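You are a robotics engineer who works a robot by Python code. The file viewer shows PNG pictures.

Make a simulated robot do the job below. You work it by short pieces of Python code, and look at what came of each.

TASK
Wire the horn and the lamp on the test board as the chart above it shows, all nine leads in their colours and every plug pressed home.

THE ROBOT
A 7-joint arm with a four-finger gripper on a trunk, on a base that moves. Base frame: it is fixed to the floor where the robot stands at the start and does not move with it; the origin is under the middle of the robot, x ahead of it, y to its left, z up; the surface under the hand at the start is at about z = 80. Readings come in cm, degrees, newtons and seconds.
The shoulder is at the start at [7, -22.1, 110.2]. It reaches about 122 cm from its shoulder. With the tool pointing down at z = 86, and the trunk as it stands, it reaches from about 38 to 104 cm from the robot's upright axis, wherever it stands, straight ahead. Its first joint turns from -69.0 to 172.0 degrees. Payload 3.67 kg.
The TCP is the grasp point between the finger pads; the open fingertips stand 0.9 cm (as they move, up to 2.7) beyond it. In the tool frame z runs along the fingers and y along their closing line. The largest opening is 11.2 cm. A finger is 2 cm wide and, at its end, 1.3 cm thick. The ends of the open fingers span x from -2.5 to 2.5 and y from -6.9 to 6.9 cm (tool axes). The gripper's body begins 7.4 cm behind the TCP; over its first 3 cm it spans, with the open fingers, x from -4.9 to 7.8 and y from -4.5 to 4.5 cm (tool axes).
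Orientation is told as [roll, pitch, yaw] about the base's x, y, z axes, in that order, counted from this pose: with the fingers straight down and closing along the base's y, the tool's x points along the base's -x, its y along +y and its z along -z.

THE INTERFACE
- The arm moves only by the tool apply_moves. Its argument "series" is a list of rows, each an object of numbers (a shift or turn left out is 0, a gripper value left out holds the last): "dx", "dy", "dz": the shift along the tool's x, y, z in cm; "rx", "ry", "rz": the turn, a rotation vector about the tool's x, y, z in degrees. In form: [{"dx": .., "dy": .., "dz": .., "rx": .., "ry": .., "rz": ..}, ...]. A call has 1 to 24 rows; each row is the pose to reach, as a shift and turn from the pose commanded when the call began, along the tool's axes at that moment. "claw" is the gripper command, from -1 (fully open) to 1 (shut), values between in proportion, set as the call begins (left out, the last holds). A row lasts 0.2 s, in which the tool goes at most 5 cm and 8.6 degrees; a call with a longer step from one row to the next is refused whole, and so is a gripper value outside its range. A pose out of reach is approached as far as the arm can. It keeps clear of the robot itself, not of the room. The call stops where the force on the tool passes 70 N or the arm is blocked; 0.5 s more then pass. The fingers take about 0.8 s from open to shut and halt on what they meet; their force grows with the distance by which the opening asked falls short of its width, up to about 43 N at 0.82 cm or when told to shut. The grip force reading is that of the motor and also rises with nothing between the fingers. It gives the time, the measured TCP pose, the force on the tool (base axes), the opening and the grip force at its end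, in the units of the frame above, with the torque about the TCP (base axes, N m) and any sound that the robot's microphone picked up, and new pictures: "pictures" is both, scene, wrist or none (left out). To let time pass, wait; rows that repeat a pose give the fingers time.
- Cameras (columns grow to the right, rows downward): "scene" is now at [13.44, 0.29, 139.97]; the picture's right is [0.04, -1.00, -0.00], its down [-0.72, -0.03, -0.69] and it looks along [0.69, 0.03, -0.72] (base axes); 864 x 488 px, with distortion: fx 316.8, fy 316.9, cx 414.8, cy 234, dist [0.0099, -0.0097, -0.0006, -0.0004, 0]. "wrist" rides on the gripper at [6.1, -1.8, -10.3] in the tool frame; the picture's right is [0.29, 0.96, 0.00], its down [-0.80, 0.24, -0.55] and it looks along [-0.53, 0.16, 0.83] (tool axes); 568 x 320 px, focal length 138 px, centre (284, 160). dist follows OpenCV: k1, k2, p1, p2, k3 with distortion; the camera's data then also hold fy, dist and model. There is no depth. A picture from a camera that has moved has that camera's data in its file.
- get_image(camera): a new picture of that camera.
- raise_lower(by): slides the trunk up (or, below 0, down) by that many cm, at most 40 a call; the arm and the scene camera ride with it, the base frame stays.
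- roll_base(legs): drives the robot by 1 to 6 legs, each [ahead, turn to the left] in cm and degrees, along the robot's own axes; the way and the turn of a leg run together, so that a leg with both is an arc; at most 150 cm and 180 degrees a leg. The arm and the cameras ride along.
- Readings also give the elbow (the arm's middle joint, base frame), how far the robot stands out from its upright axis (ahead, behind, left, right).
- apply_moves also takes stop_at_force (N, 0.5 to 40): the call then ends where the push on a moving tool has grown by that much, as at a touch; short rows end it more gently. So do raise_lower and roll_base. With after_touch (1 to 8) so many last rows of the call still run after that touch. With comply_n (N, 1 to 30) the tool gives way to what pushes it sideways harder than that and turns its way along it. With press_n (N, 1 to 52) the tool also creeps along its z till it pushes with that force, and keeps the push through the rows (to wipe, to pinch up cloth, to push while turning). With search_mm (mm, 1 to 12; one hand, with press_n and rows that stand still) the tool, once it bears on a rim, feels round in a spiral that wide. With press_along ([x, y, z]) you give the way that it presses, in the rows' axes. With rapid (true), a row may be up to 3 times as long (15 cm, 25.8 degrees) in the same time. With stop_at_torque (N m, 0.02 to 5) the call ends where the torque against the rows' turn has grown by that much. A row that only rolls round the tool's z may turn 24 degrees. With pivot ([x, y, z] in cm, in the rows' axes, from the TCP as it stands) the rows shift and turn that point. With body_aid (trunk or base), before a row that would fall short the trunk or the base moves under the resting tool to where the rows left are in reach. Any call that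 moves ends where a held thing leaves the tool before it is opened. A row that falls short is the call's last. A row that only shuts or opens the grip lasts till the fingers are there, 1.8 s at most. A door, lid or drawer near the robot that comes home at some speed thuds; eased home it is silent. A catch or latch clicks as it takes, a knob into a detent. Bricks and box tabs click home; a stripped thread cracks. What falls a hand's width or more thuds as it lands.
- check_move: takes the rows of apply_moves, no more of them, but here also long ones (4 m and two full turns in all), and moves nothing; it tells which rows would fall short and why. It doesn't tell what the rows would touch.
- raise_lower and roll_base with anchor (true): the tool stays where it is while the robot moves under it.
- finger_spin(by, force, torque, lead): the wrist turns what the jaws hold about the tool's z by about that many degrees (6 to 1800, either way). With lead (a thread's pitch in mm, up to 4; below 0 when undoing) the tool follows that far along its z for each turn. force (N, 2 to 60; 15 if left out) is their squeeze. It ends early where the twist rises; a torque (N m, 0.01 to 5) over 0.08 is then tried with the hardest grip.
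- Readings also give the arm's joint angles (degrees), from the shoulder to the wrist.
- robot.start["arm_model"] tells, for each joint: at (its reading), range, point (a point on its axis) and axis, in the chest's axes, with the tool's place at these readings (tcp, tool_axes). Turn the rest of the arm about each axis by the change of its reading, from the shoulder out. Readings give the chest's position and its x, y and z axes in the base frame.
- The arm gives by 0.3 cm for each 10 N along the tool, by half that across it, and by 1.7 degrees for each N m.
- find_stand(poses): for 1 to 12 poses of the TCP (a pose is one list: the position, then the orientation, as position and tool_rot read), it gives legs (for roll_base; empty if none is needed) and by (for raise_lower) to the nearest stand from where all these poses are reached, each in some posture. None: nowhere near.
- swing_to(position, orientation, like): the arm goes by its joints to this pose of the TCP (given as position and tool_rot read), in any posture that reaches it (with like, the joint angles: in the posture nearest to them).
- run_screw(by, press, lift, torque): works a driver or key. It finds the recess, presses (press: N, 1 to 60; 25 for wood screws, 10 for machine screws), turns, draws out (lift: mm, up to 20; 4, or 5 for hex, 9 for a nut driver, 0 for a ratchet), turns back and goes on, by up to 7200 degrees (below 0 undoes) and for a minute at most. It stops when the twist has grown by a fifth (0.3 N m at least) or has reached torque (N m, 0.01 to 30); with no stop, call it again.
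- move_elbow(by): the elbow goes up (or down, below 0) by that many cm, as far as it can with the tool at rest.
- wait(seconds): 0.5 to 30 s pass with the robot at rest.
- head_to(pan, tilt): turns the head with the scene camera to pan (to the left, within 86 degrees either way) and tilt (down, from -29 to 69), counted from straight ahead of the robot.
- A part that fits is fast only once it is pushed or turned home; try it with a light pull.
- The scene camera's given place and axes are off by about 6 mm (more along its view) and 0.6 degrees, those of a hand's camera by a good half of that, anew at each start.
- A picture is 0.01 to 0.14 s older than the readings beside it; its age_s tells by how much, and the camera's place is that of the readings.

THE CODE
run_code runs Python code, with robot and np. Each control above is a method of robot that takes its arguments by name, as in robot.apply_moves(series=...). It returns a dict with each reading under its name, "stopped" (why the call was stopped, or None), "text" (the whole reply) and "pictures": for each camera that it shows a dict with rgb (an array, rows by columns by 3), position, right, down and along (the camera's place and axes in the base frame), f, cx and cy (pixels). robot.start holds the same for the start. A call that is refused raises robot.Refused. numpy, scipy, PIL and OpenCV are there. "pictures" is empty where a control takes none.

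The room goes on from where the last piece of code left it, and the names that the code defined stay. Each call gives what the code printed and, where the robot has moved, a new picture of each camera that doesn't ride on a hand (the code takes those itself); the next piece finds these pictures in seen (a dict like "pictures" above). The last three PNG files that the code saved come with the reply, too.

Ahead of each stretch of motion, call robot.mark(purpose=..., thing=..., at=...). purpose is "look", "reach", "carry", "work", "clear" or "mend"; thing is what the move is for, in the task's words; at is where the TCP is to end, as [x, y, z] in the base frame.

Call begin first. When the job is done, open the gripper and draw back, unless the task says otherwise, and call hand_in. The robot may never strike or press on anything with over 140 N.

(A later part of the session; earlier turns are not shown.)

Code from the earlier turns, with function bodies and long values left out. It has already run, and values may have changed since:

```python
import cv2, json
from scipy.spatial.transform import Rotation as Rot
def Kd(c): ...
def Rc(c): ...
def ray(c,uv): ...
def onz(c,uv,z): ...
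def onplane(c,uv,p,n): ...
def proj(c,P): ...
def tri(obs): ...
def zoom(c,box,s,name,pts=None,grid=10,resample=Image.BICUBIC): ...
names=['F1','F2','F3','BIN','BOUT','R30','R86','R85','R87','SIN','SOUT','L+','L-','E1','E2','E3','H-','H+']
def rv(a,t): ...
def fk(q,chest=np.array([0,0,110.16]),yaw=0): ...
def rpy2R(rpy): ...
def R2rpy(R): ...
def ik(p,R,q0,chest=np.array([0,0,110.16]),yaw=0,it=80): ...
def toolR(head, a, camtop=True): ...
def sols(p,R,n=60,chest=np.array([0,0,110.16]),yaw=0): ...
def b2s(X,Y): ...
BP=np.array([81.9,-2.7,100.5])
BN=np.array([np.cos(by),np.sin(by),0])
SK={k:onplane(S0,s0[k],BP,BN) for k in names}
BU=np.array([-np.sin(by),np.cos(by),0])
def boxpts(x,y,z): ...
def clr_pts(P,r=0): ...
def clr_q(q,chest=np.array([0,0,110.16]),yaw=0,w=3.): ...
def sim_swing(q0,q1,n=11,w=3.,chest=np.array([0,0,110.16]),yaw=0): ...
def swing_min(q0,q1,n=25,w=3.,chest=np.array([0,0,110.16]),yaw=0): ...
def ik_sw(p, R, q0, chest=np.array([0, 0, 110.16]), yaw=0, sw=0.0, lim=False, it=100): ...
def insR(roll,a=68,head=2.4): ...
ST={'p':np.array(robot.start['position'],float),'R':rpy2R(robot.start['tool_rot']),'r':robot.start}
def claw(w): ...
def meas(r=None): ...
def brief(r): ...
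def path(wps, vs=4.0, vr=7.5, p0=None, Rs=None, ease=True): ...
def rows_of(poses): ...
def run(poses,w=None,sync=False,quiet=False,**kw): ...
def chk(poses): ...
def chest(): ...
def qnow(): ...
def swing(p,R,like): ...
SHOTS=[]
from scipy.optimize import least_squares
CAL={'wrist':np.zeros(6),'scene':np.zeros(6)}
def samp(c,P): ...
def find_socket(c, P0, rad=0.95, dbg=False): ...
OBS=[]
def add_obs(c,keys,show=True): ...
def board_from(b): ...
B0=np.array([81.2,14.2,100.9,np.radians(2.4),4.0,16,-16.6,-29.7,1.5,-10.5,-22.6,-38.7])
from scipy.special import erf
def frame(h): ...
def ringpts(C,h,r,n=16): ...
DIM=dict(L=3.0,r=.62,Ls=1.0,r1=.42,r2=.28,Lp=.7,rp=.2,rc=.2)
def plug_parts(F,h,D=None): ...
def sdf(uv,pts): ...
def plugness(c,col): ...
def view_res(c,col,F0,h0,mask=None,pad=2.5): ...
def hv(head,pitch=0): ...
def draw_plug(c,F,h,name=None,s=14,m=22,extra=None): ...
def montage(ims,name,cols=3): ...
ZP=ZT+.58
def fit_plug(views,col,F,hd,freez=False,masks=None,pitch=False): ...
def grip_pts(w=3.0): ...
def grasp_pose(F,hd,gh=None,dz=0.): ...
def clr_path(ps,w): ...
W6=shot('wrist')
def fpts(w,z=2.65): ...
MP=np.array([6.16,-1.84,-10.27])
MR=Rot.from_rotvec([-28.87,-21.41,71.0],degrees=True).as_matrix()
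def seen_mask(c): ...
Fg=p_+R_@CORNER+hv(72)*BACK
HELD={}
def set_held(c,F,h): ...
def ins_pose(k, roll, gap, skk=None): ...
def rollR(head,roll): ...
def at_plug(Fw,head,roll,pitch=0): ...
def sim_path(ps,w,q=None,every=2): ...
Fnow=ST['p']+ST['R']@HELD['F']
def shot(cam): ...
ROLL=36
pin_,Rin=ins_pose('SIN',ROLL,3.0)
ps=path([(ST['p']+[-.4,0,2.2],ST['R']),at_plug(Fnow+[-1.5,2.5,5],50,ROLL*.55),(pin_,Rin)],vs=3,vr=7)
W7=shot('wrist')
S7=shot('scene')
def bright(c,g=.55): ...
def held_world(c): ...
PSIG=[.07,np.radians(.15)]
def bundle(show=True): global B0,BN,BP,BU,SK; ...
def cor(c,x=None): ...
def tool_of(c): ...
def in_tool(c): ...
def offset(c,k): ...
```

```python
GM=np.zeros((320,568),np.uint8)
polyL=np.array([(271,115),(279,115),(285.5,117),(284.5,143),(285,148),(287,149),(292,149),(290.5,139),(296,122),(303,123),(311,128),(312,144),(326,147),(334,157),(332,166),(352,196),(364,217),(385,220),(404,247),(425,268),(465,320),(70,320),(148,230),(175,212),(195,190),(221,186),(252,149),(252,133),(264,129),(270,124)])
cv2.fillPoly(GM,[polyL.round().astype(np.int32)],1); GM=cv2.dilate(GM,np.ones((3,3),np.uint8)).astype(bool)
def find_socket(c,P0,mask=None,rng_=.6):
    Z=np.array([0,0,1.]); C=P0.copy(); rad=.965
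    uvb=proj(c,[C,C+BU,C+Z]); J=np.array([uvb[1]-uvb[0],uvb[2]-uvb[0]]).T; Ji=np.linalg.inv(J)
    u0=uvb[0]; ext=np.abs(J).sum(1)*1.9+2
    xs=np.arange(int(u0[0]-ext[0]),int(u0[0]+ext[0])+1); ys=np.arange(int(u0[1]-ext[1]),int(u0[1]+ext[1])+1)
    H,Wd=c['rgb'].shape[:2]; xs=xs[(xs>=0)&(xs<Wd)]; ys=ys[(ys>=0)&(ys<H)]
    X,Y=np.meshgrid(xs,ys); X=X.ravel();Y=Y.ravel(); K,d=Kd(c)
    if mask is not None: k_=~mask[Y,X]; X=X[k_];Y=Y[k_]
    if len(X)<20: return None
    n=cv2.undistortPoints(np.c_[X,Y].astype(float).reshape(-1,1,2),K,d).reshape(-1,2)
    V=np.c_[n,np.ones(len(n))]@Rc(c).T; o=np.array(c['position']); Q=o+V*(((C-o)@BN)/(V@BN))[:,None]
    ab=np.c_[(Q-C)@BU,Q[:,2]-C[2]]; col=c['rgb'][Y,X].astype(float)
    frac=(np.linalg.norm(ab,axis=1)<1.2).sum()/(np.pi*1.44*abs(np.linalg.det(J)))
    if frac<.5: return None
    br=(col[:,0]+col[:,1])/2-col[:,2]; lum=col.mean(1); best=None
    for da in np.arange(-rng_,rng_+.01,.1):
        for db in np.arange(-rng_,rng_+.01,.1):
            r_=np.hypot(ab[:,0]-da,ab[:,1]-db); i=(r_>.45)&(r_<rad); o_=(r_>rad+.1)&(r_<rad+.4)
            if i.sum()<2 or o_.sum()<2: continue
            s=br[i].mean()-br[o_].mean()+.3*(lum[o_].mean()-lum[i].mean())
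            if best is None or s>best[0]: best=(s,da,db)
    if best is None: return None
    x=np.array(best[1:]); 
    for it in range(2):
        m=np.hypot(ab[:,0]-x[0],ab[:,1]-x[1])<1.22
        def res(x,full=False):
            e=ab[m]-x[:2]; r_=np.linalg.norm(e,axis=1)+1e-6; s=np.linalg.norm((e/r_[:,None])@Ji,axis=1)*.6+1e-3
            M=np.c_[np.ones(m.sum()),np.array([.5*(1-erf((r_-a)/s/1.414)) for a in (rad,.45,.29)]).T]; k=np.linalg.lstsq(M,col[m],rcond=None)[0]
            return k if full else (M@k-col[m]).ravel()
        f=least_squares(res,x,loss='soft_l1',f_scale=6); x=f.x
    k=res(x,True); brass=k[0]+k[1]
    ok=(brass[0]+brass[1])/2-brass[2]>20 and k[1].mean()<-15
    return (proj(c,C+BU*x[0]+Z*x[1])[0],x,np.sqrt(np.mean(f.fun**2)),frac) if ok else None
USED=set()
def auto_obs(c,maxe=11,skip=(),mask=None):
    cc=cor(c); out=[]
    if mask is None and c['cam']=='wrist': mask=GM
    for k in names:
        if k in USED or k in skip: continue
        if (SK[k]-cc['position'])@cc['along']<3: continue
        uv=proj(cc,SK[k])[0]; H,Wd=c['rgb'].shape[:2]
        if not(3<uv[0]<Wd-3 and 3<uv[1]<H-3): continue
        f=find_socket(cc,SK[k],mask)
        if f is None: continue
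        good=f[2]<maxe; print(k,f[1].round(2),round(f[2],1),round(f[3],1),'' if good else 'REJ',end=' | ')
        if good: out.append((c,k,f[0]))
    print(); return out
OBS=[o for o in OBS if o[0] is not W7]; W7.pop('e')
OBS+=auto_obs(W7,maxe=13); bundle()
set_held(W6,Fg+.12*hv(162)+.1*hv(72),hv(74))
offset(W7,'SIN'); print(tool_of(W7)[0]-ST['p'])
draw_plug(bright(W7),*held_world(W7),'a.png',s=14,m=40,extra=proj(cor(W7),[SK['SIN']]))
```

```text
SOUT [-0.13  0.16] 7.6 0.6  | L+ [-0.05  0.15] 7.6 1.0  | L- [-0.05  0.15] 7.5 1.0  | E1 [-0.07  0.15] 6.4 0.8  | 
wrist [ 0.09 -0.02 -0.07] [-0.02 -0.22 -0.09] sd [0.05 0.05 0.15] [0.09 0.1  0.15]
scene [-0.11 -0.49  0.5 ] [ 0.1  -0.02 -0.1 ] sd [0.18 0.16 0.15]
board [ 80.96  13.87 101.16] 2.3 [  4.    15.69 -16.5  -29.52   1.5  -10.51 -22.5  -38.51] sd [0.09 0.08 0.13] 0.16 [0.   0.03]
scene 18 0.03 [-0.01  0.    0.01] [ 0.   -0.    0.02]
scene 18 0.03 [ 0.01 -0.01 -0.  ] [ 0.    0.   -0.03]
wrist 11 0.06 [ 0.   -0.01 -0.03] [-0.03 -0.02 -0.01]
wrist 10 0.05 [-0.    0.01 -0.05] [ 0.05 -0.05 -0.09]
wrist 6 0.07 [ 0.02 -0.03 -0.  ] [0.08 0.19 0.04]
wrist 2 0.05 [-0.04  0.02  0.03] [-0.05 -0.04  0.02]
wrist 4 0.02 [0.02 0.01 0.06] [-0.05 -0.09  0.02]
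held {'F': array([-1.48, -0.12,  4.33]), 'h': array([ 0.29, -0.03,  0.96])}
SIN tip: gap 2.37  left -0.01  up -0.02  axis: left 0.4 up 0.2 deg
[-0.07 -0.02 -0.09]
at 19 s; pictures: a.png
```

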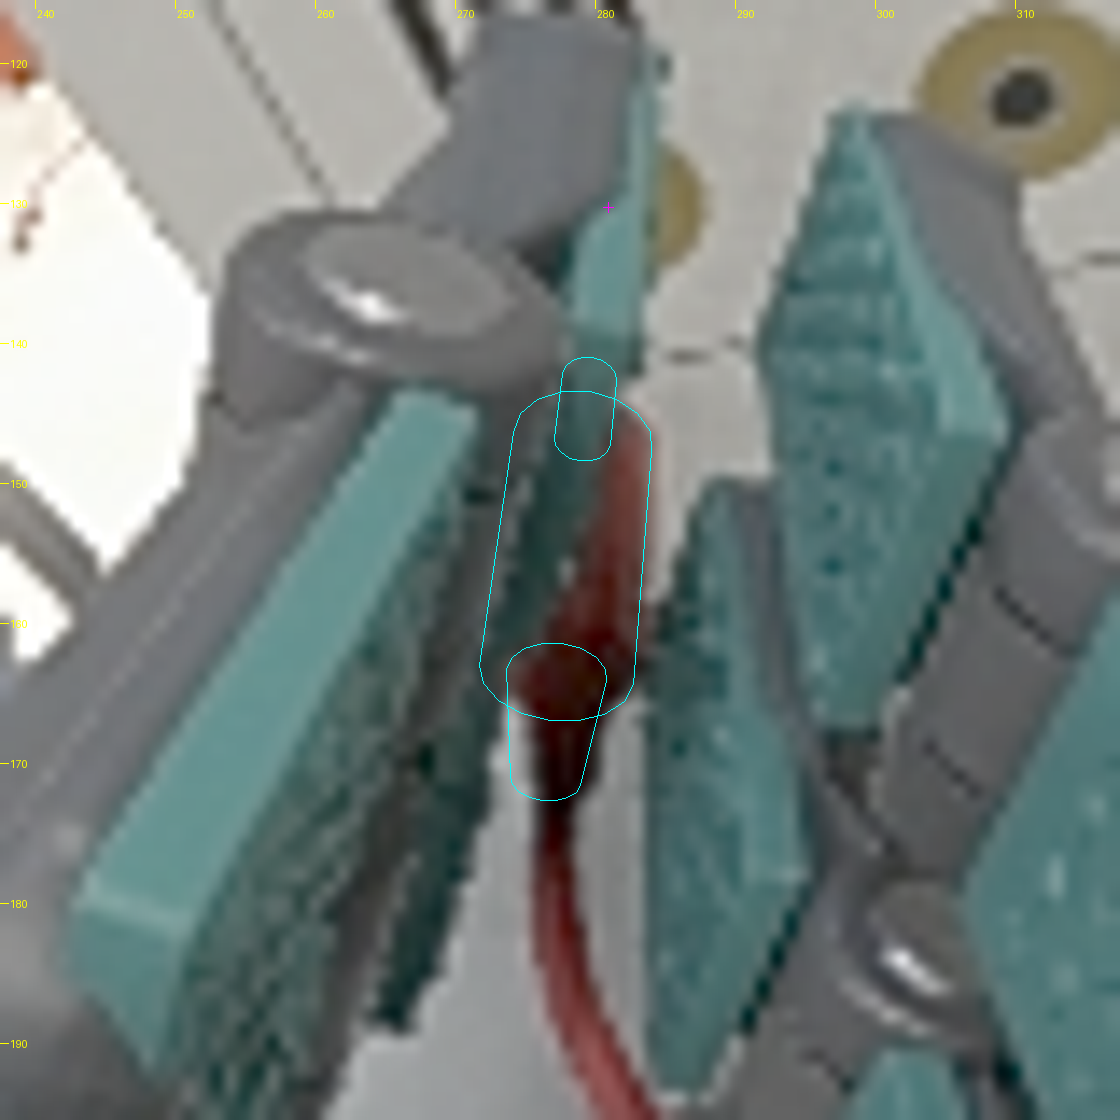

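```python
def state(k,c=None):
    c=c or shot('wrist'); o=auto_obs(c,maxe=13)
    pnp(c,o); offset(c,k); return c
def pnp(c,o):
    c.pop('e',None)
    if not o: return
    def res(e):
        d=proj(cor(c,CAL[c['cam']]+e),[SK[k] for _,k,_ in o])-np.array([u for _,_,u in o])
        return np.r_[d.ravel()/.12,e[:3]/PSIG[0],e[3:]/PSIG[1]]
    f=least_squares(res,np.zeros(6),loss='soft_l1',f_scale=2,x_scale=[.1]*3+[.003]*3); c['e']=f.x
    print('pnp',f.x[:3].round(2),np.degrees(f.x[3:]).round(2),'rms px',round(np.sqrt(np.mean(f.fun[:-6]**2))*.12,2))
robot.mark(purpose='work',thing='red plug into SWITCH IN',at=(ST['p']+BN*3.2).tolist())
p0=ST['p']+.03*BU; R=ST['R']
ps=[(p0+BN*d,R) for d in (.5,1.0,1.5,1.85,2.1,2.25,2.37,2.47,2.57,2.67,2.77,2.87,2.87)]
r=run(ps,stop_at_force=5)
W8=state('SIN'); draw_plug(bright(W8),*held_world(W8),'a.png',s=14,m=40,extra=proj(cor(W8),[SK['SIN']]))
```

```text
t 21.4 pos [76.45, 13.61, 87.66] rot [-67.1, 50.0, 119.2] F [-0.4, 0.4, 0.3] T [-0.01, -0.03, 0.05] w 1.3 gf 42.8 
  q [126.7, -13.6, 29.4, 114.6, 21.5, 68.9, -162.2] elbow [49.12, -7.97, 137.41] chest [-0.04, 0.1, 110.02] stopped: stopped in row 11: the force on the tool changed by as much as was asked; the commanded pose now lies on the row's line, as far along as the tool got
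  > joints allow a turn about the tool's z of: [360.0, -10.0]
  > stopped in row 11: the force on the tool changed by as much as was asked; the commanded pose now lies on the row's line, as far along as the tool got
  err [-0.58 -0.03 -0.03] [ 0.33 -0.1   0.21]
L+ [-0.   -0.12] 7.7 1.0  | L- [-0.04 -0.11] 7.2 1.0  | 
pnp [ 0.03 -0.08  0.02] [ 0.06 -0.02 -0.04] rms px 0.04
SIN tip: gap -0.07  left 0.03  up 0.01  axis: left 0.3 up 0.2 deg
at 21 s; pictures: scene, a.png
```

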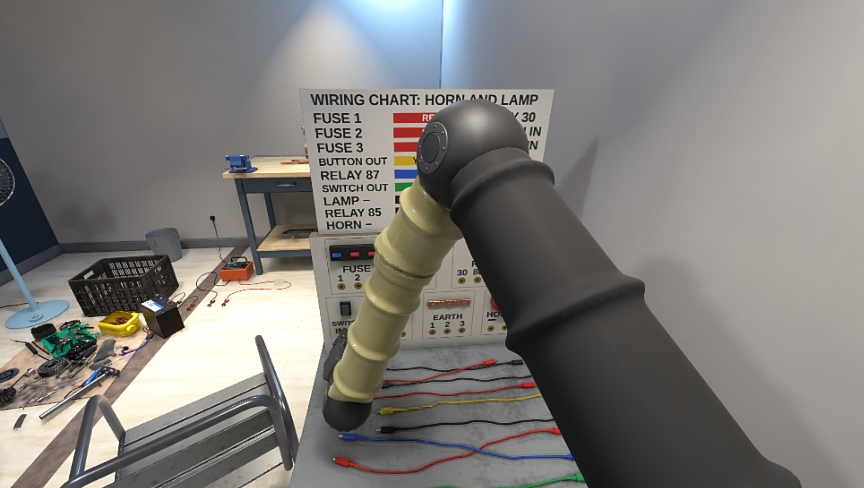

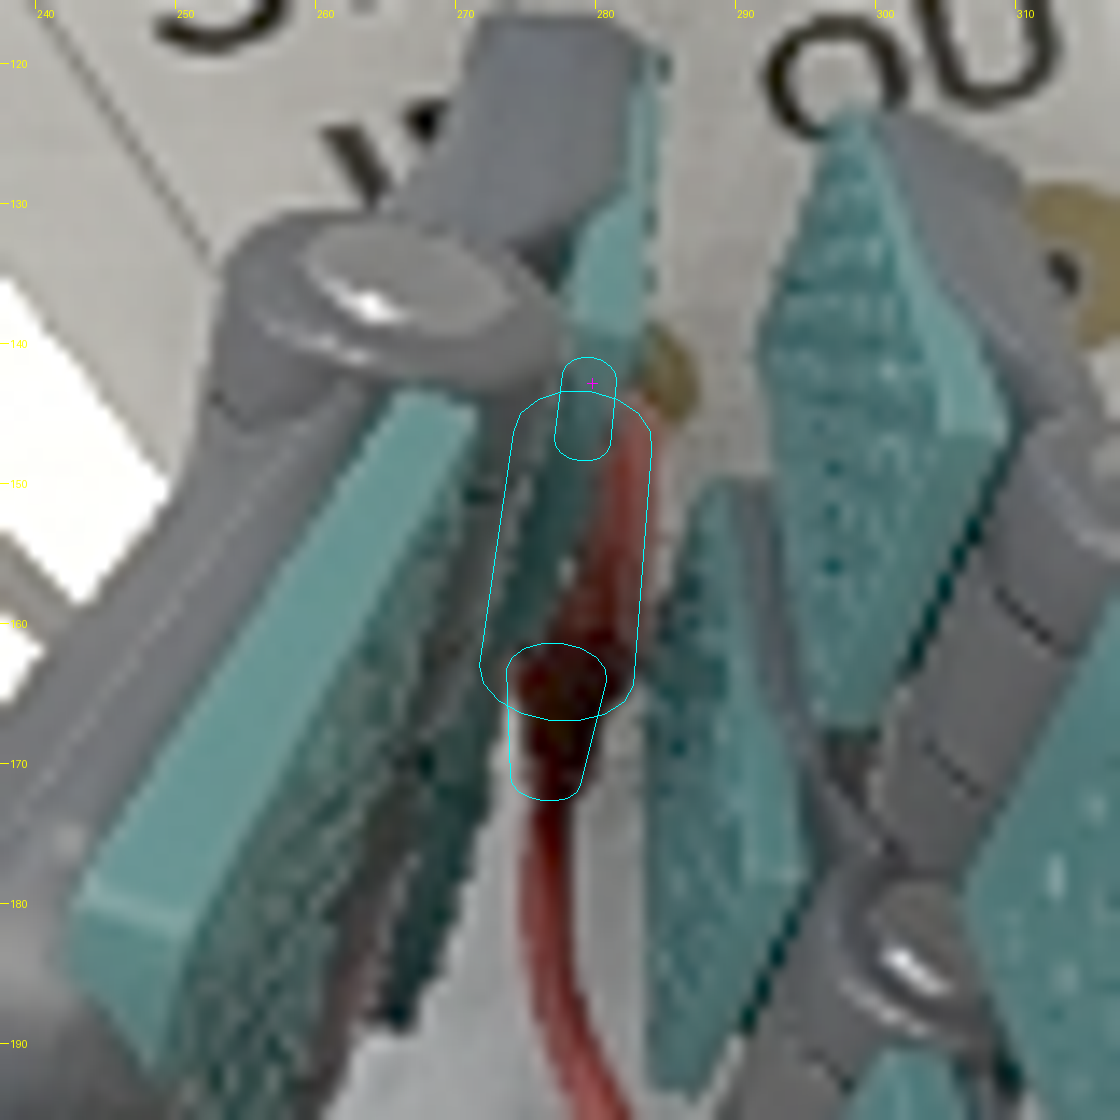

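```python
ST['R']=Rin; ST['p']=tool_of(W8)[0]
p0=ST['p'].copy(); R=ST['R']
ps=[(p0+BN*d,R) for d in np.r_[np.arange(.12,1.1,.12),1.1,1.1]]
r=run(ps,stop_at_force=14)
W9=state('SIN'); draw_plug(bright(W9),*held_world(W9),'a.png',s=14,m=40,extra=proj(cor(W9),[SK['SIN']]))
```

```text
t 23.8 pos [77.12, 13.62, 87.64] rot [-66.5, 50.0, 119.9] F [-8.3, 0.6, 0.8] T [-0.01, 0.18, 0.14] w 1.3 gf 42.6 
  q [126.7, -13.5, 29.0, 113.9, 21.2, 67.6, -162.2] elbow [49.22, -8.22, 137.47] chest [-0.03, -0.02, 110.14] stopped: None
  > joints allow a turn about the tool's z of: [360.0, -10.0]
  > heard: snap
  err [-0.51 -0.05  0.01] [0.14 0.24 0.45]
L+ [-0.04 -0.06] 6.5 1.0  | L- [-0.08 -0.06] 6.5 1.0  | 
pnp [ 0.03 -0.05  0.05] [ 0.02 -0.07 -0.03] rms px 0.04
SIN tip: gap -0.67  left 0.05  up -0.00  axis: left 0.5 up -0.3 deg
at 24 s; pictures: scene, a.png
```

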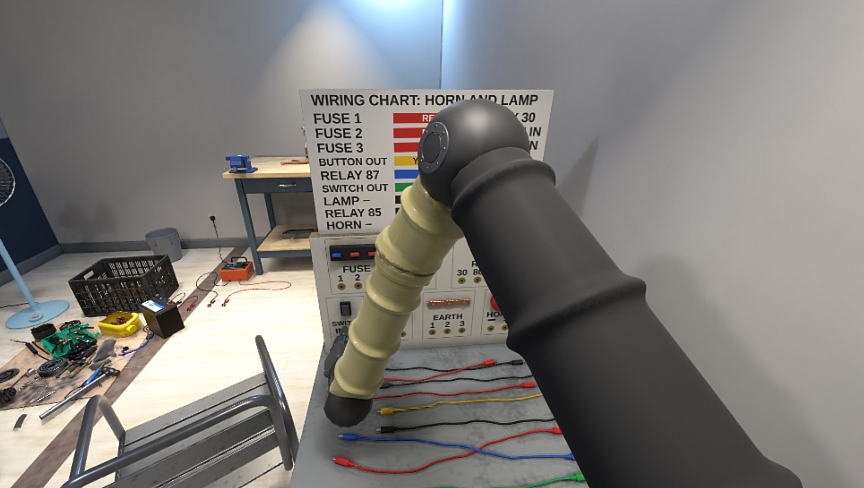

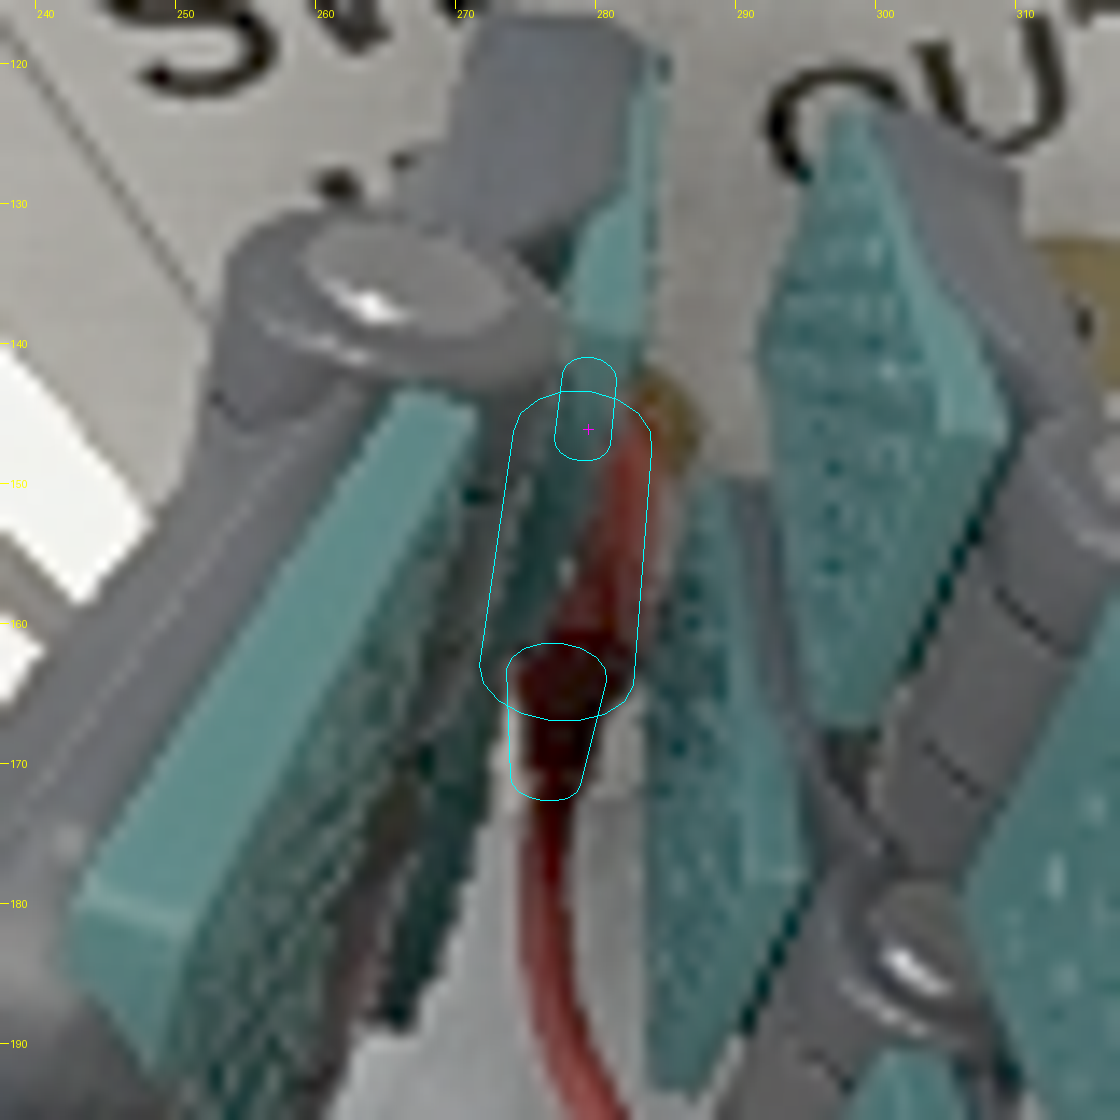

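```python
p0=ST['p'].copy()
r=run([(p0+BN*.18,R)]*3); print(tool_of(shot('wrist'))[0]@BN)
f=-np.dot(r['contact_force'],BN)
back=f*.03+.12
p0=ST['p'].copy()
r=run([(p0-BN*back*.6,R)]+[(p0-BN*back,R)]*3)
W10=state('SIN')
```

```text
t 24.4 pos [77.13, 13.64, 87.67] rot [-66.1, 49.9, 120.1] F [-12.7, -0.2, 1.2] T [0.04, 0.32, 0.22] w 1.3 gf 42.5 
  q [126.9, -13.5, 29.0, 113.9, 21.4, 67.2, -162.4] elbow [48.85, -8.28, 137.48] chest [-0.07, -0.02, 110.14] stopped: None
  > mean force: [-14.18, -1.22, 1.11]
  > joints allow a turn about the tool's z of: [360.0, -10.0]
  err [-0.68 -0.04  0.04] [0.1  0.51 0.34]
77.54370153938576
t 25.3 pos [77.11, 13.66, 87.65] rot [-66.5, 50.1, 119.6] F [-3.7, 1.0, 0.1] T [0.03, 0.11, 0.09] w 1.3 gf 43.0 
  q [126.8, -13.8, 29.0, 113.9, 21.7, 67.8, -162.2] elbow [49.04, -7.96, 137.36] chest [0.01, -0.02, 110.15] stopped: None
  > mean force: [-3.21, 0.9, 0.28]
  > joints allow a turn about the tool's z of: [360.0, -10.0]
  err [-0.2  -0.    0.02] [0.05 0.19 0.15]
L+ [0.07 0.04] 8.1 1.0  | L- [0.1  0.04] 7.7 1.0  | 
pnp [ 0.    0.03 -0.05] [-0.01  0.09  0.02] rms px 0.03
SIN tip: gap -0.69  left 0.03  up -0.01  axis: left 0.2 up -0.1 deg
at 25 s; pictures: scene
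```

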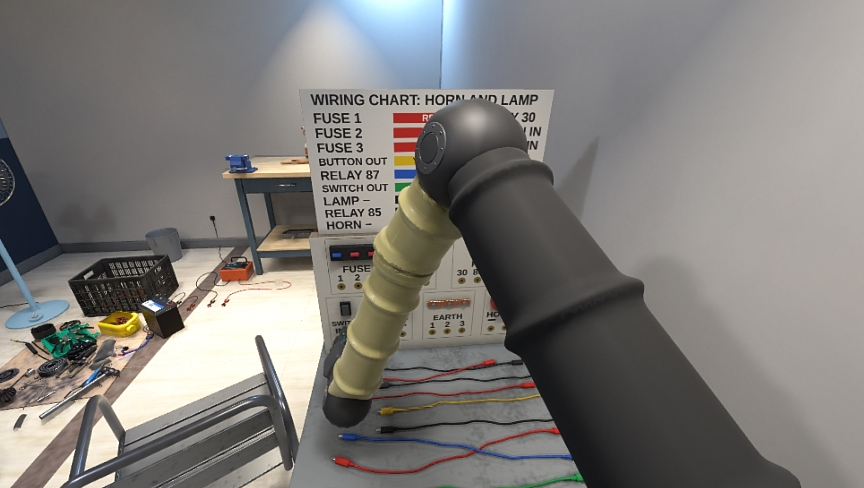

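```python
p0=ST['p'].copy()
r=run([(p0-BN*.3,R)]*3)
W10=state('SIN')
```

```text
t 26.0 pos [77.08, 13.66, 87.62] rot [-67.2, 50.1, 119.0] F [3.5, 2.7, -0.8] T [0.07, -0.01, 0.07] w 1.3 gf 43.0 
  q [126.8, -13.9, 29.0, 113.9, 21.7, 68.3, -161.9] elbow [48.94, -7.76, 137.6] chest [0.03, -0.01, 110.05] stopped: None
  > mean force: [3.4, 2.69, -0.19]
  > joints allow a turn about the tool's z of: [360.0, -10.0]
  err [ 0.07  0.01 -0.01] [ 0.27 -0.2   0.09]
L+ [-0.05 -0.1 ] 7.8 1.0  | L- [-0.07 -0.1 ] 7.1 1.0  | 
pnp [-0.01 -0.05  0.01] [ 0.05 -0.03 -0.04] rms px 0.01
SIN tip: gap -0.63  left 0.05  up 0.03  axis: left 0.2 up 0.2 deg
at 26 s; pictures: scene
```

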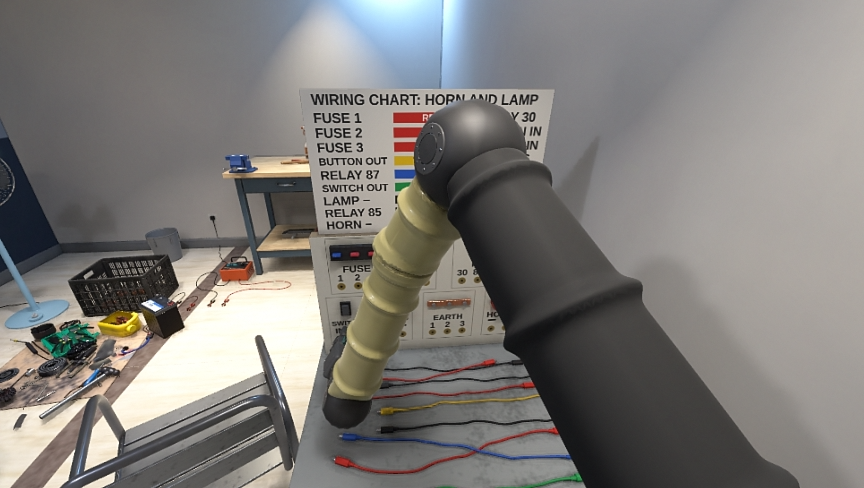

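```python
USED.add('SIN'); DIM['Lp']=.7
S8=shot('scene'); o=auto_obs(S8); pnp(S8,o)
F0=onz(cor(S8),(497,360),ZP); B_=onz(cor(S8),(486,362),ZP); hd=np.degrees(np.arctan2(*(F0-B_)[1::-1]))
F,hd=fit_plug([S8],'red',F0,hd); print(F,hd)
draw_plug(S8,F,hv(hd),'a.png',s=12,m=50)
```

```text
F1 [ 0.01 -0.02] 4.2 1.0  | F2 [ 0.02 -0.02] 5.0 1.0  | BOUT [0.86 0.58] 15.3 1.0 REJ | R30 [ 0.03 -0.03] 4.3 1.0  | SOUT [-0.75 -0.38] 4.9 0.9  | L- [ 0. -0.] 14.0 1.0 REJ | E1 [ 0.04 -0.03] 4.3 1.0  | E2 [ 0. -0.] 5.2 1.0  | E3 [ 0.02 -0.03] 4.1 0.9  | H- [ 0.02 -0.02] 4.6 1.0  | 
pnp [-0.    0.01 -0.05] [0.03 0.02 0.06] rms px 0.78
[ 75.75 -23.93  80.63] -76.49224504078461
at 26 s; pictures: a.png
```

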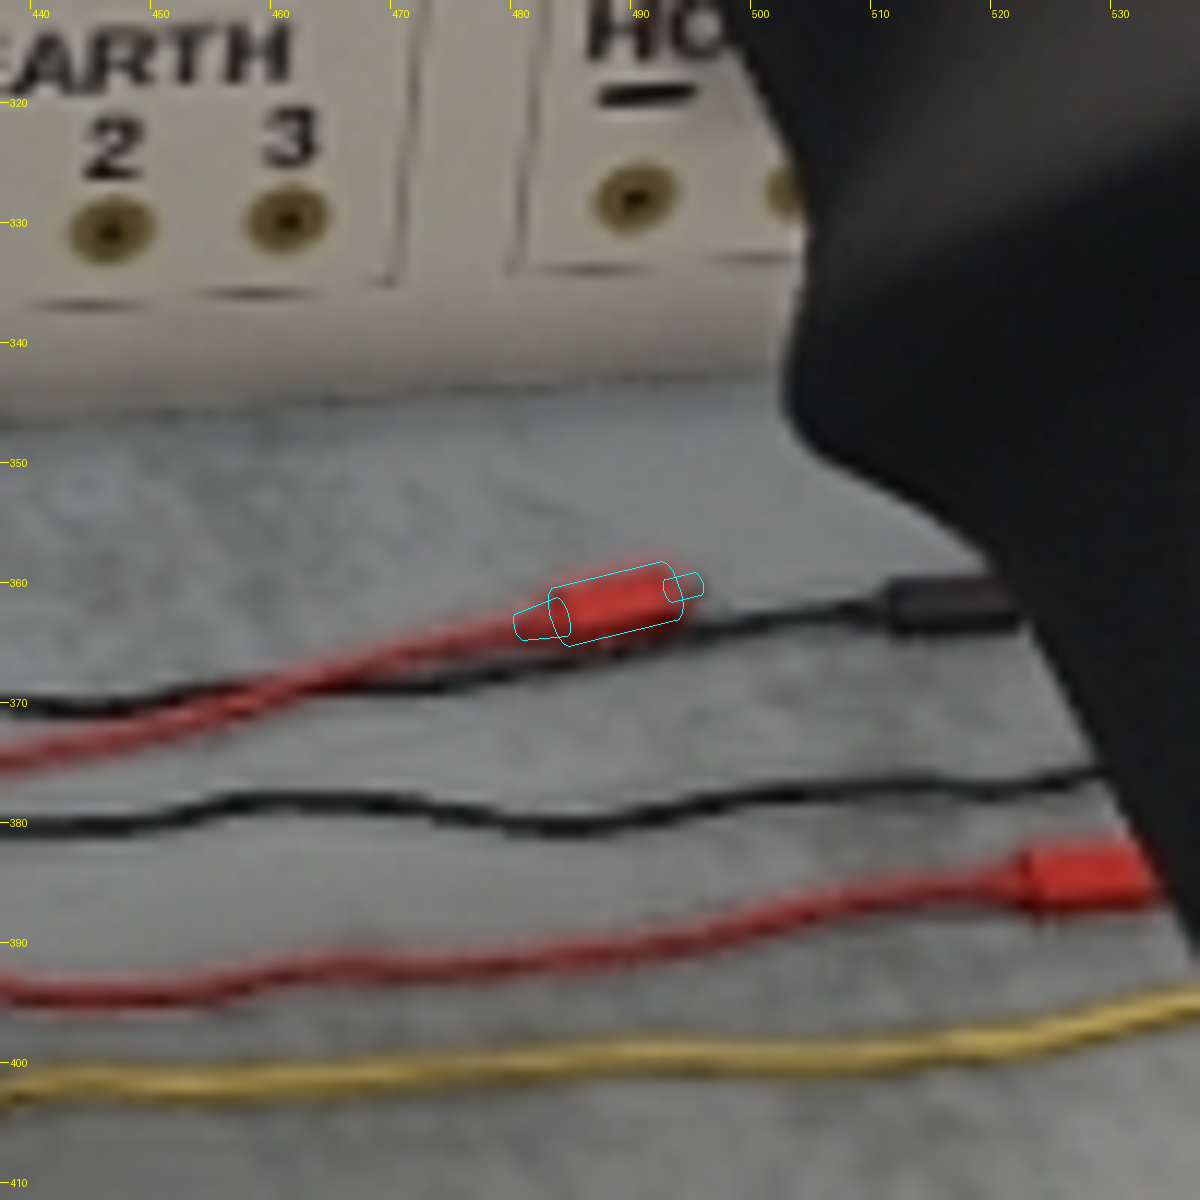

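```python
FR,hdR=F,hd
ST['p']=tool_of(W10)[0]
g,Rg=grasp_pose(FR,hdR,-66)
print(clr_pts(grip_pts(3.6)@Rg.T+g+[0,0,1.6]),clr_pts(grip_pts(2)@Rg.T+g+[1.5,0,0]))
p0=ST['p'].copy(); R=ST['R']
ret=path([(p0-BN*2+R[:,0]*1.0,R),(p0+[-8,-4,8],rollR(-3,55))],vs=3)
q1=sim_path(ret,3.6); chk(ret)
pre=g+[-6,3,11]
q2,ok=ik_sw(pre,Rg,[125,-9,6,108,83,65,163],chest(),sw=8); print(q2,ok)
sim_swing(q1,q2,n=13,w=3.6,chest=chest())
```

```text
[ 1.69  3.61 28.26] [ 0.09  2.86 28.59]
0 [75.8 13.2 88.2] [ 128.  -14.   29.  116.   22.   69. -162.] True grip [ 3.7  1.1 58.4] arm [ 7.7 18.2 23.4] elb [ 49.  -8. 138.]
2 [72.  11.4 91.2] [ 130.  -10.   33.  123.   21.   75. -155.] True grip [ 6.7  3.8 55.5] arm [ 9.9 21.7 23.4] elb [ 48. -11. 140.]
4 [69.5 10.  94.8] [ 132.   -5.   36.  128.   20.   80. -150.] True grip [10.2  6.8 53.2] arm [12.7 24.5 23.4] elb [ 47. -15. 142.]
5 [69.1  9.7 95.6] [ 132.   -5.   36.  128.   20.   80. -149.] True grip [11.   7.  52.8] arm [13.3 25.  23.4] elb [ 47. -16. 143.]
6 rows: every row is in reach
[136.24 -10.51  22.06 116.55  92.18  81.11 160.37] True
0.0 [69.1  9.7 95.6] [ 0.97  0.19 -0.17] grip [11.   7.  52.8] arm [13.3 25.  23.4]
0.08 [70.4  7.  95.1] [ 0.98  0.08 -0.19] grip [10.9  5.7 50.2] arm [13.2 23.9 23.4]
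0.17 [71.4  4.3 94.6] [ 0.98 -0.03 -0.21] grip [10.3  4.2 48.1] arm [13.2 22.9 23.4]
0.25 [72.1  1.6 94.3] [ 0.96 -0.14 -0.22] grip [ 9.8  3.9 46.9] arm [13.2 21.9 23.4]
0.33 [72.6 -1.  94.1] [ 0.94 -0.25 -0.23] grip [ 8.2  1.7 47.7] arm [13.2 20.8 23.4]
0.42 [72.8 -3.6 93.9] [ 0.9  -0.35 -0.24] grip [ 7.6  2.8 45.3] arm [13.2 19.8 23.4]
0.5 [72.8 -6.1 93.8] [ 0.86 -0.45 -0.25] grip [ 6.8  3.7 42.2] arm [13.3 18.8 23.4]
0.58 [72.5 -8.5 93.8] [ 0.8  -0.55 -0.26] grip [ 7.9  4.8 40. ] arm [13.5 17.8 23.4]
0.67 [ 72.1 -10.7  93.9] [ 0.73 -0.63 -0.26] grip [ 9.6  5.4 38.7] arm [13.6 16.8 23.4]
0.75 [ 71.4 -12.7  93.9] [ 0.65 -0.71 -0.27] grip [ 9.7  6.1 35.8] arm [13.8 15.9 23.4]
0.83 [ 70.6 -14.5  94. ] [ 0.57 -0.77 -0.28] grip [ 9.4  7.  33.9] arm [14.1 14.9 23.4]
0.92 [ 69.7 -16.1  94.2] [ 0.48 -0.83 -0.28] grip [ 9.9  7.7 32.9] arm [14.4 14.  23.4]
1.0 [ 68.6 -17.5  94.3] [ 0.39 -0.87 -0.29] grip [11.1  8.4 31.3] arm [14.7 13.2 23.4]
at 26 s; pictures: scene
```

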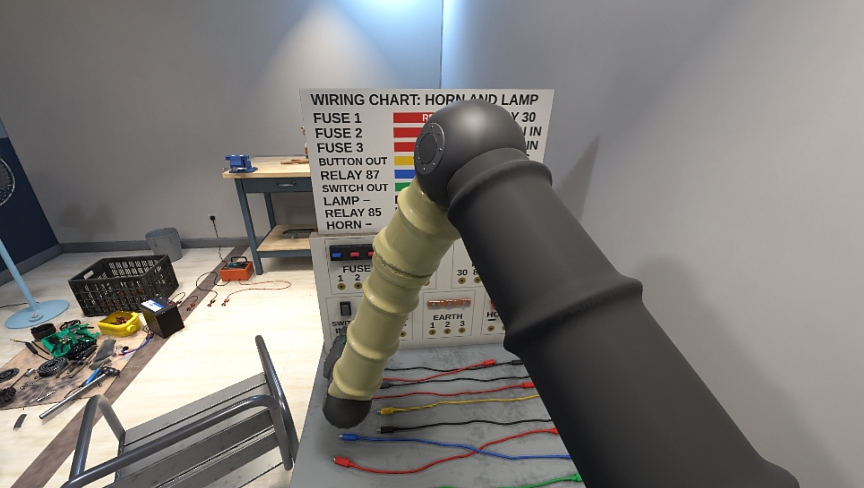

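```python
ret=[(p0,R)]+path([(p0-BN*2+R[:,0]*1.0,R),(p0+[-11,-4,8],rollR(-3,55))],vs=3.5)
robot.mark(purpose='clear',thing='red plug in SWITCH IN',at=ret[-1][0].tolist())
r=run(ret,w=3.6)
W11=shot('wrist'); zoom(W11,(140,40,430,260),5,'a.png')
pre=g+[-7,3,11]
q2,ok=ik_sw(pre,Rg,q2,chest(),sw=8)
print(swing_min(qnow(),q2,25,3.6,chest()))
robot.mark(purpose='reach',thing='red lead, second plug',at=g.tolist())
if swing_min(qnow(),q2,25,3.6,chest()).min()>3: r=swing(pre,Rg,q2)
W12=shot('wrist'); S12=shot('scene'); zoom(W12,(0,0,568,320),2.5,'b.png',grid=50); zoom(S12,(300,280,600,450),5,'c.png')
```

```text
t 28.5 pos [65.84, 9.55, 95.58] rot [-78.3, 33.1, 107.5] F [0.3, 0.3, -0.6] T [0.03, 0.01, 0.02] w 3.56 gf 0.0 
  q [132.8, -5.7, 37.4, 131.7, 21.9, 83.4, -147.3] elbow [46.93, -14.86, 142.9] chest [-0.0, -0.04, 110.04] stopped: None
  > joints allow a turn about the tool's z of: [360.0, -20.0]
  err [-0.25 -0.13 -0.06] [ 0.12  0.15 -0.04]
[ 6.74  3.92 23.33]
t 36.8 pos [67.59, -17.54, 94.34] rot [0.4, 73.2, 114.2] F [-0.5, 0.5, -0.4] T [0.0, -0.01, -0.03] w 3.56 gf 0.1 
  q [136.4, -10.3, 22.6, 117.7, 92.2, 81.8, 161.3] elbow [44.39, -11.48, 144.81] chest [0.1, -0.02, 110.19] stopped: None
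at 37 s; pictures: scene, a.png, b.png, c.png
```

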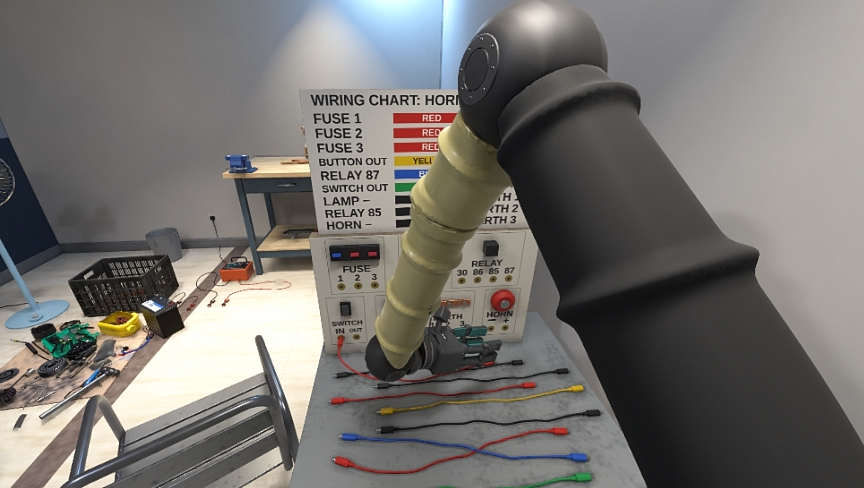

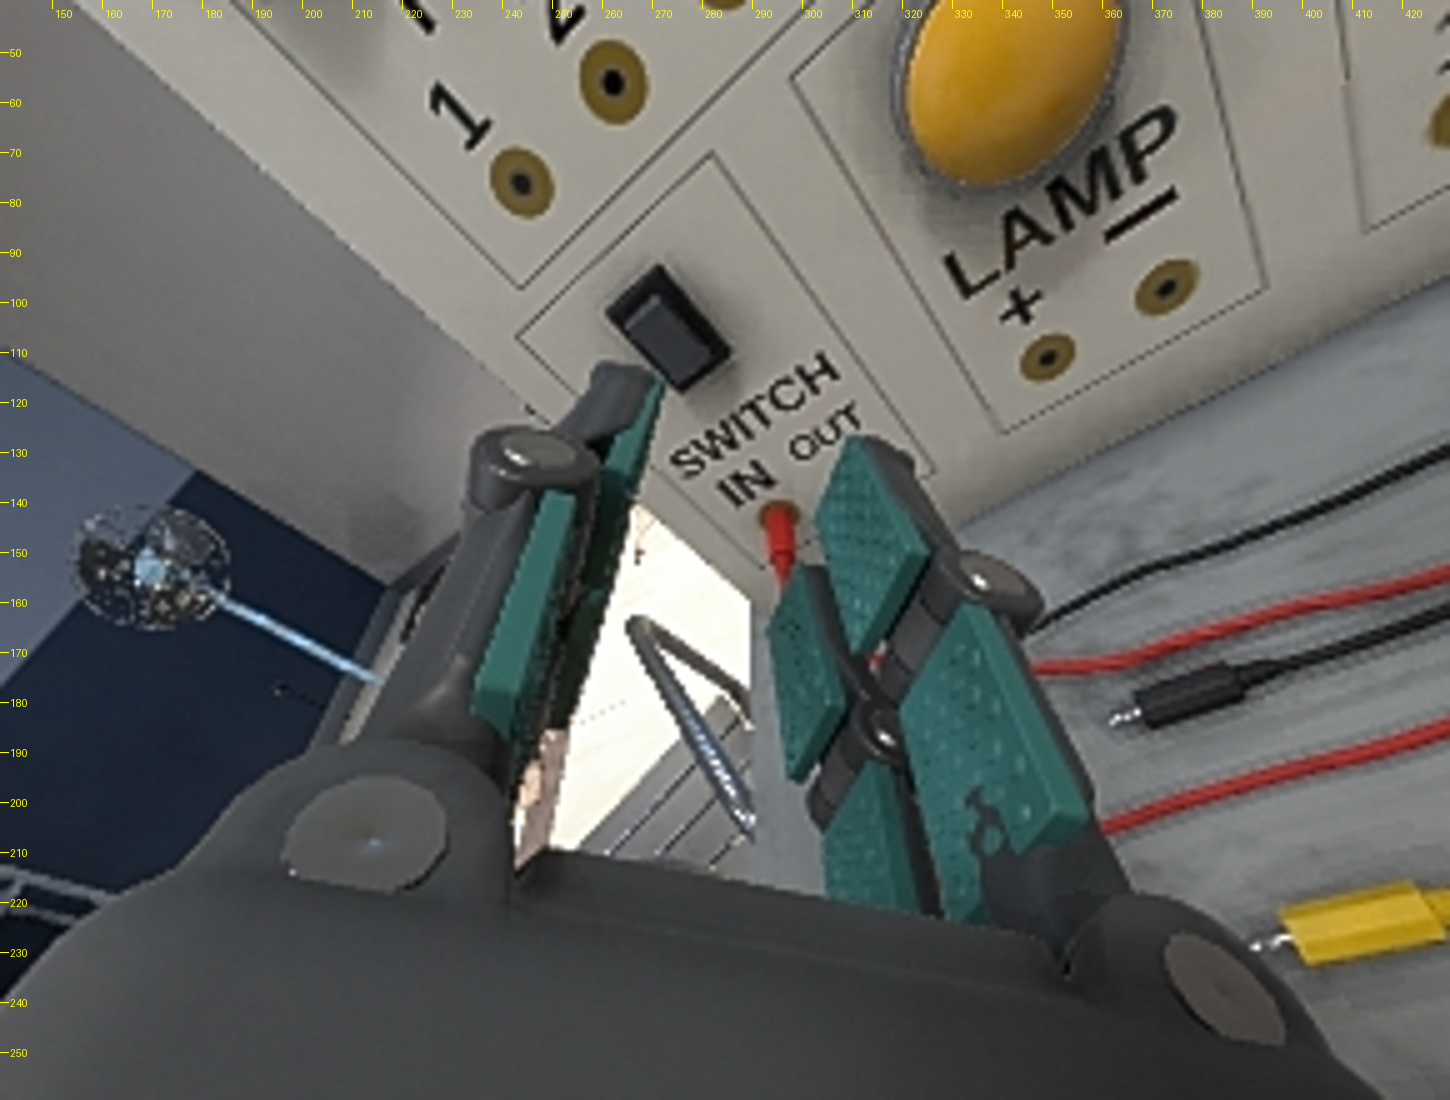

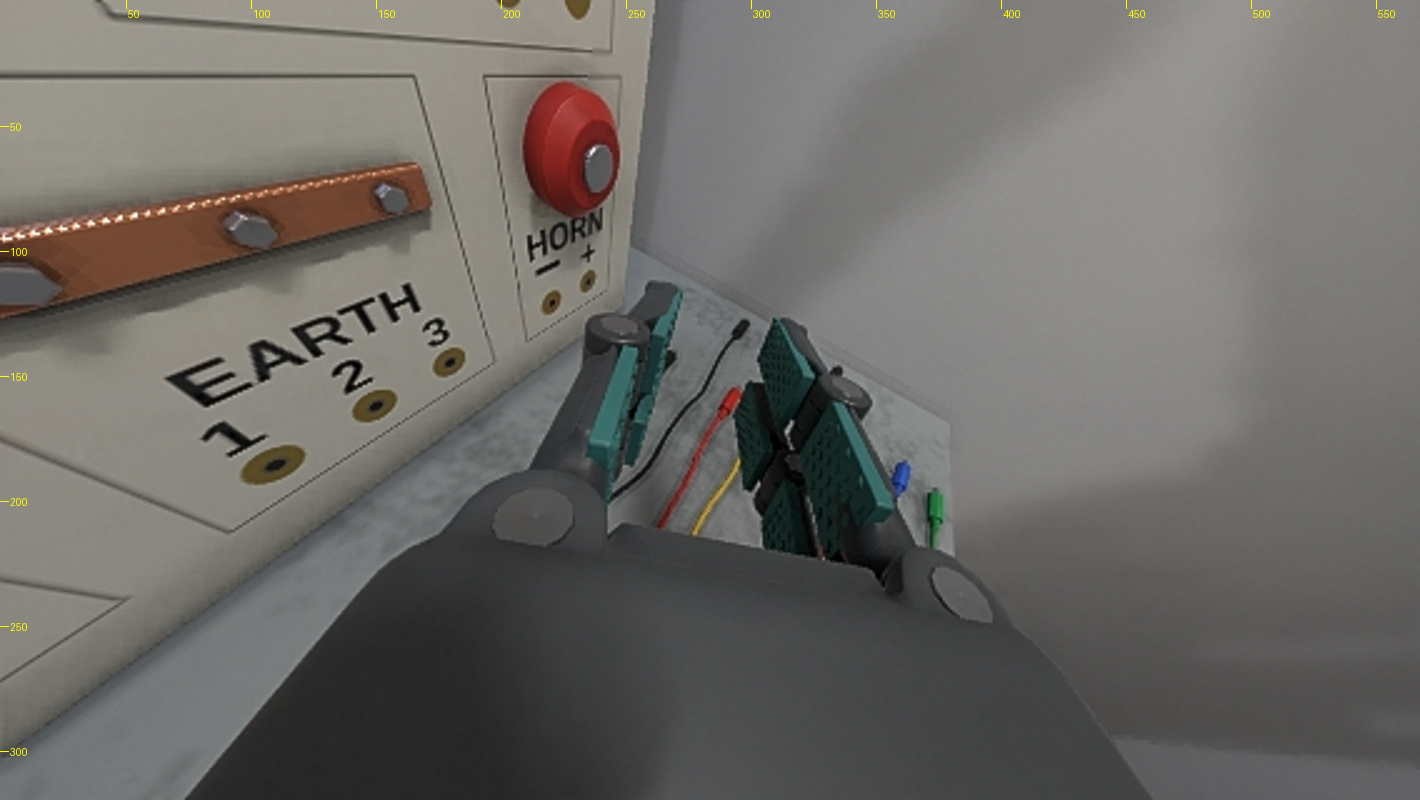

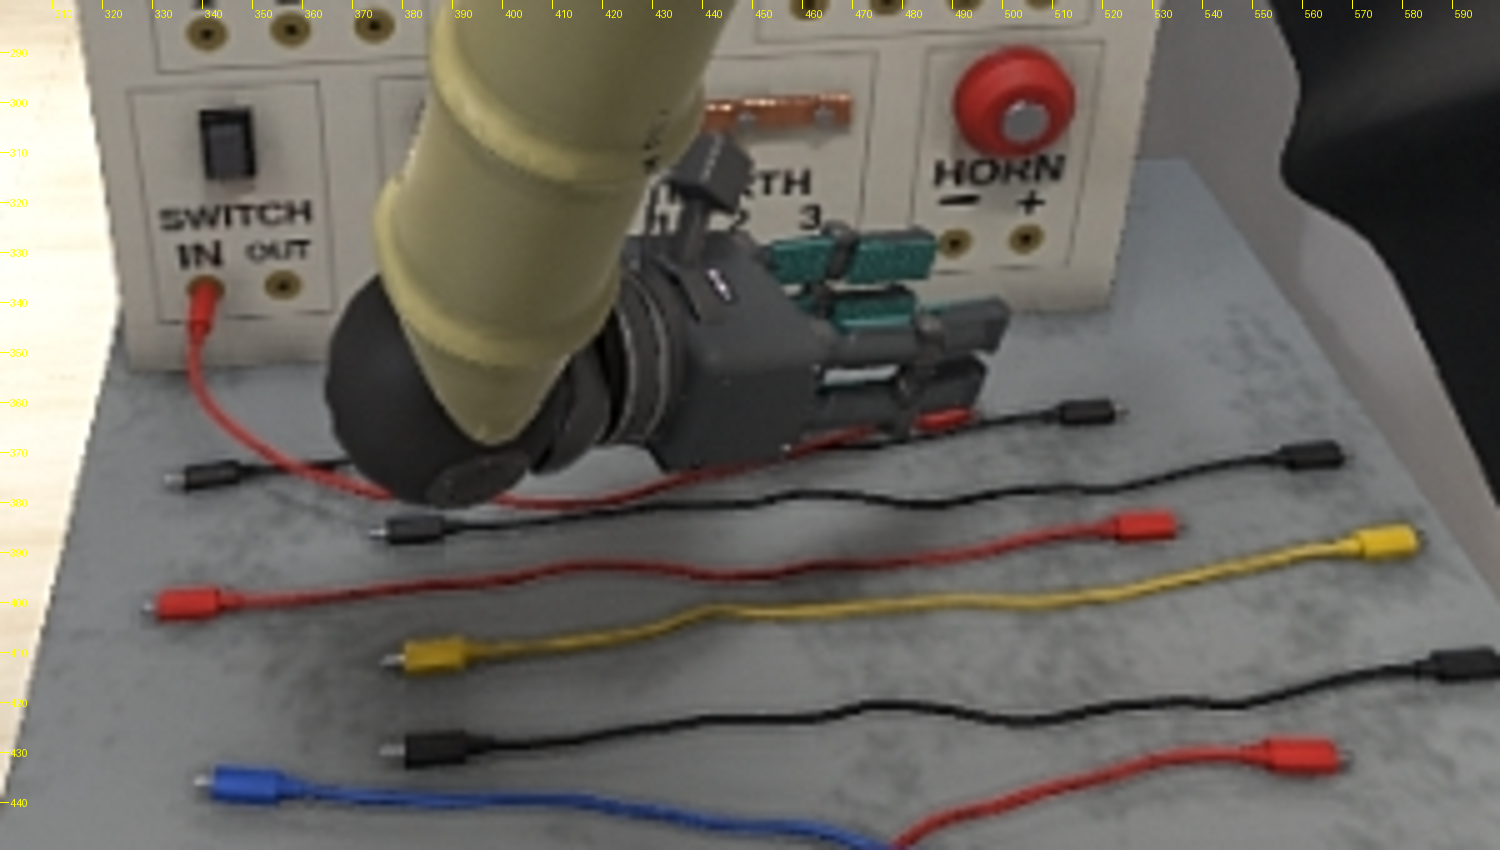

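```python
GMO=GM.copy(); t_=cv2.dilate(GM.astype(np.uint8),np.ones((7,45),np.uint8)).astype(bool); GMO[:215]=t_[:215]
OBS+=auto_obs(W11,mask=GMO); OBS+=auto_obs(W12,mask=GMO); bundle()
ps=path([(g+[-1.5,.5,4.5],Rg),(g+[0,0,1.6],Rg)],vs=3.5)
print(clr_path(ps,3.6)); chk(ps)
r=run(ps)
W13=shot('wrist'); pnp(W13,auto_obs(W13,mask=GMO))
F,hd=fit_plug([W13],'red',FR,hdR); print(F,hd)
zoom(W13,(0,0,568,320),2.5,'b.png',grid=50); draw_plug(bright(W13,.7),F,hv(hd),'a.png',s=14,m=40)
```

```text
F1 [ 0.14 -0.05] 9.0 1.0  | F2 [ 0.13 -0.06] 8.3 1.0  | F3 [ 0.12 -0.07] 6.8 1.0  | L+ [ 0.14 -0.09] 8.7 1.0  | L- [ 0.12 -0.1 ] 8.9 1.0  | E1 [ 0.09 -0.1 ] 7.0 1.0  | E2 [ 0.08 -0.11] 7.1 1.0  | E3 [ 0.08 -0.11] 6.5 0.7  | 
E1 [-0.16  0.05] 7.7 0.9  | E2 [-0.13  0.07] 9.0 0.9  | E3 [-0.09  0.08] 8.3 0.9  | H- [0.03 0.12] 8.0 0.9  | H+ [0.1  0.14] 7.6 0.9  | 
wrist [ 0.12 -0.06 -0.21] [-0.04 -0.24 -0.18] sd [0.04 0.05 0.09] [0.08 0.08 0.11]
scene [ 0.03 -0.5   0.42] [ 0.13 -0.1  -0.17] sd [0.16 0.15 0.11]
board [ 80.91  13.85 101.25] 2.43 [  4.    15.69 -16.51 -29.53   1.5  -10.51 -22.52 -38.52] sd [0.06 0.05 0.08] 0.12 [0.   0.02]
scene 18 0.03 [-0.01  0.01  0.  ] [-0.01  0.01  0.  ]
scene 18 0.03 [ 0.01 -0.02  0.  ] [ 0.01 -0.01 -0.02]
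wrist 11 0.06 [-0.02  0.   -0.02] [-0.05 -0.01 -0.03]
wrist 10 0.06 [-0.01  0.01 -0.03] [ 0.07 -0.02 -0.13]
wrist 6 0.07 [ 0.01 -0.01  0.02] [0.11 0.15 0.06]
wrist 2 0.06 [-0.06  0.03  0.03] [-0.05 -0.07  0.01]
wrist 4 0.02 [-0.    0.01  0.09] [-0.06 -0.12  0.02]
wrist 8 0.03 [ 0.04 -0.09 -0.01] [ 0.06 -0.04 -0.05]
wrist 5 0.03 [ 0.06  0.03 -0.1 ] [-0.08  0.07  0.07]
[ 1.69  3.64 28.26]
5 rows: every row is in reach
t 38.4 pos [74.69, -20.47, 84.83] rot [0.5, 73.2, 114.4] F [0.1, -0.4, -0.2] T [-0.02, 0.0, -0.02] w 3.56 gf 0.1 
  q [124.2, -10.6, 15.6, 107.0, 86.9, 78.9, 162.0] elbow [51.09, -11.51, 135.68] chest [0.09, -0.01, 110.16] stopped: None
  > joints allow a turn about the tool's z of: [10.0, -330.0]
  err [ 0.05  0.02 -0.07] [-0.24  0.05 -0.08]
E2 [0.16 0.01] 7.5 0.9  | E3 [0.11 0.01] 7.8 0.9  | H- [ 0. -0.] 11.6 0.9 REJ | H+ [-0.  0.] 10.0 0.9  | 
pnp [-0.03 -0.08  0.18] [0.04 0.02 0.01] rms px 0.03
[ 75.78 -24.04  80.63] -75.84938780002358
at 38 s; pictures: scene, b.png, a.png
```

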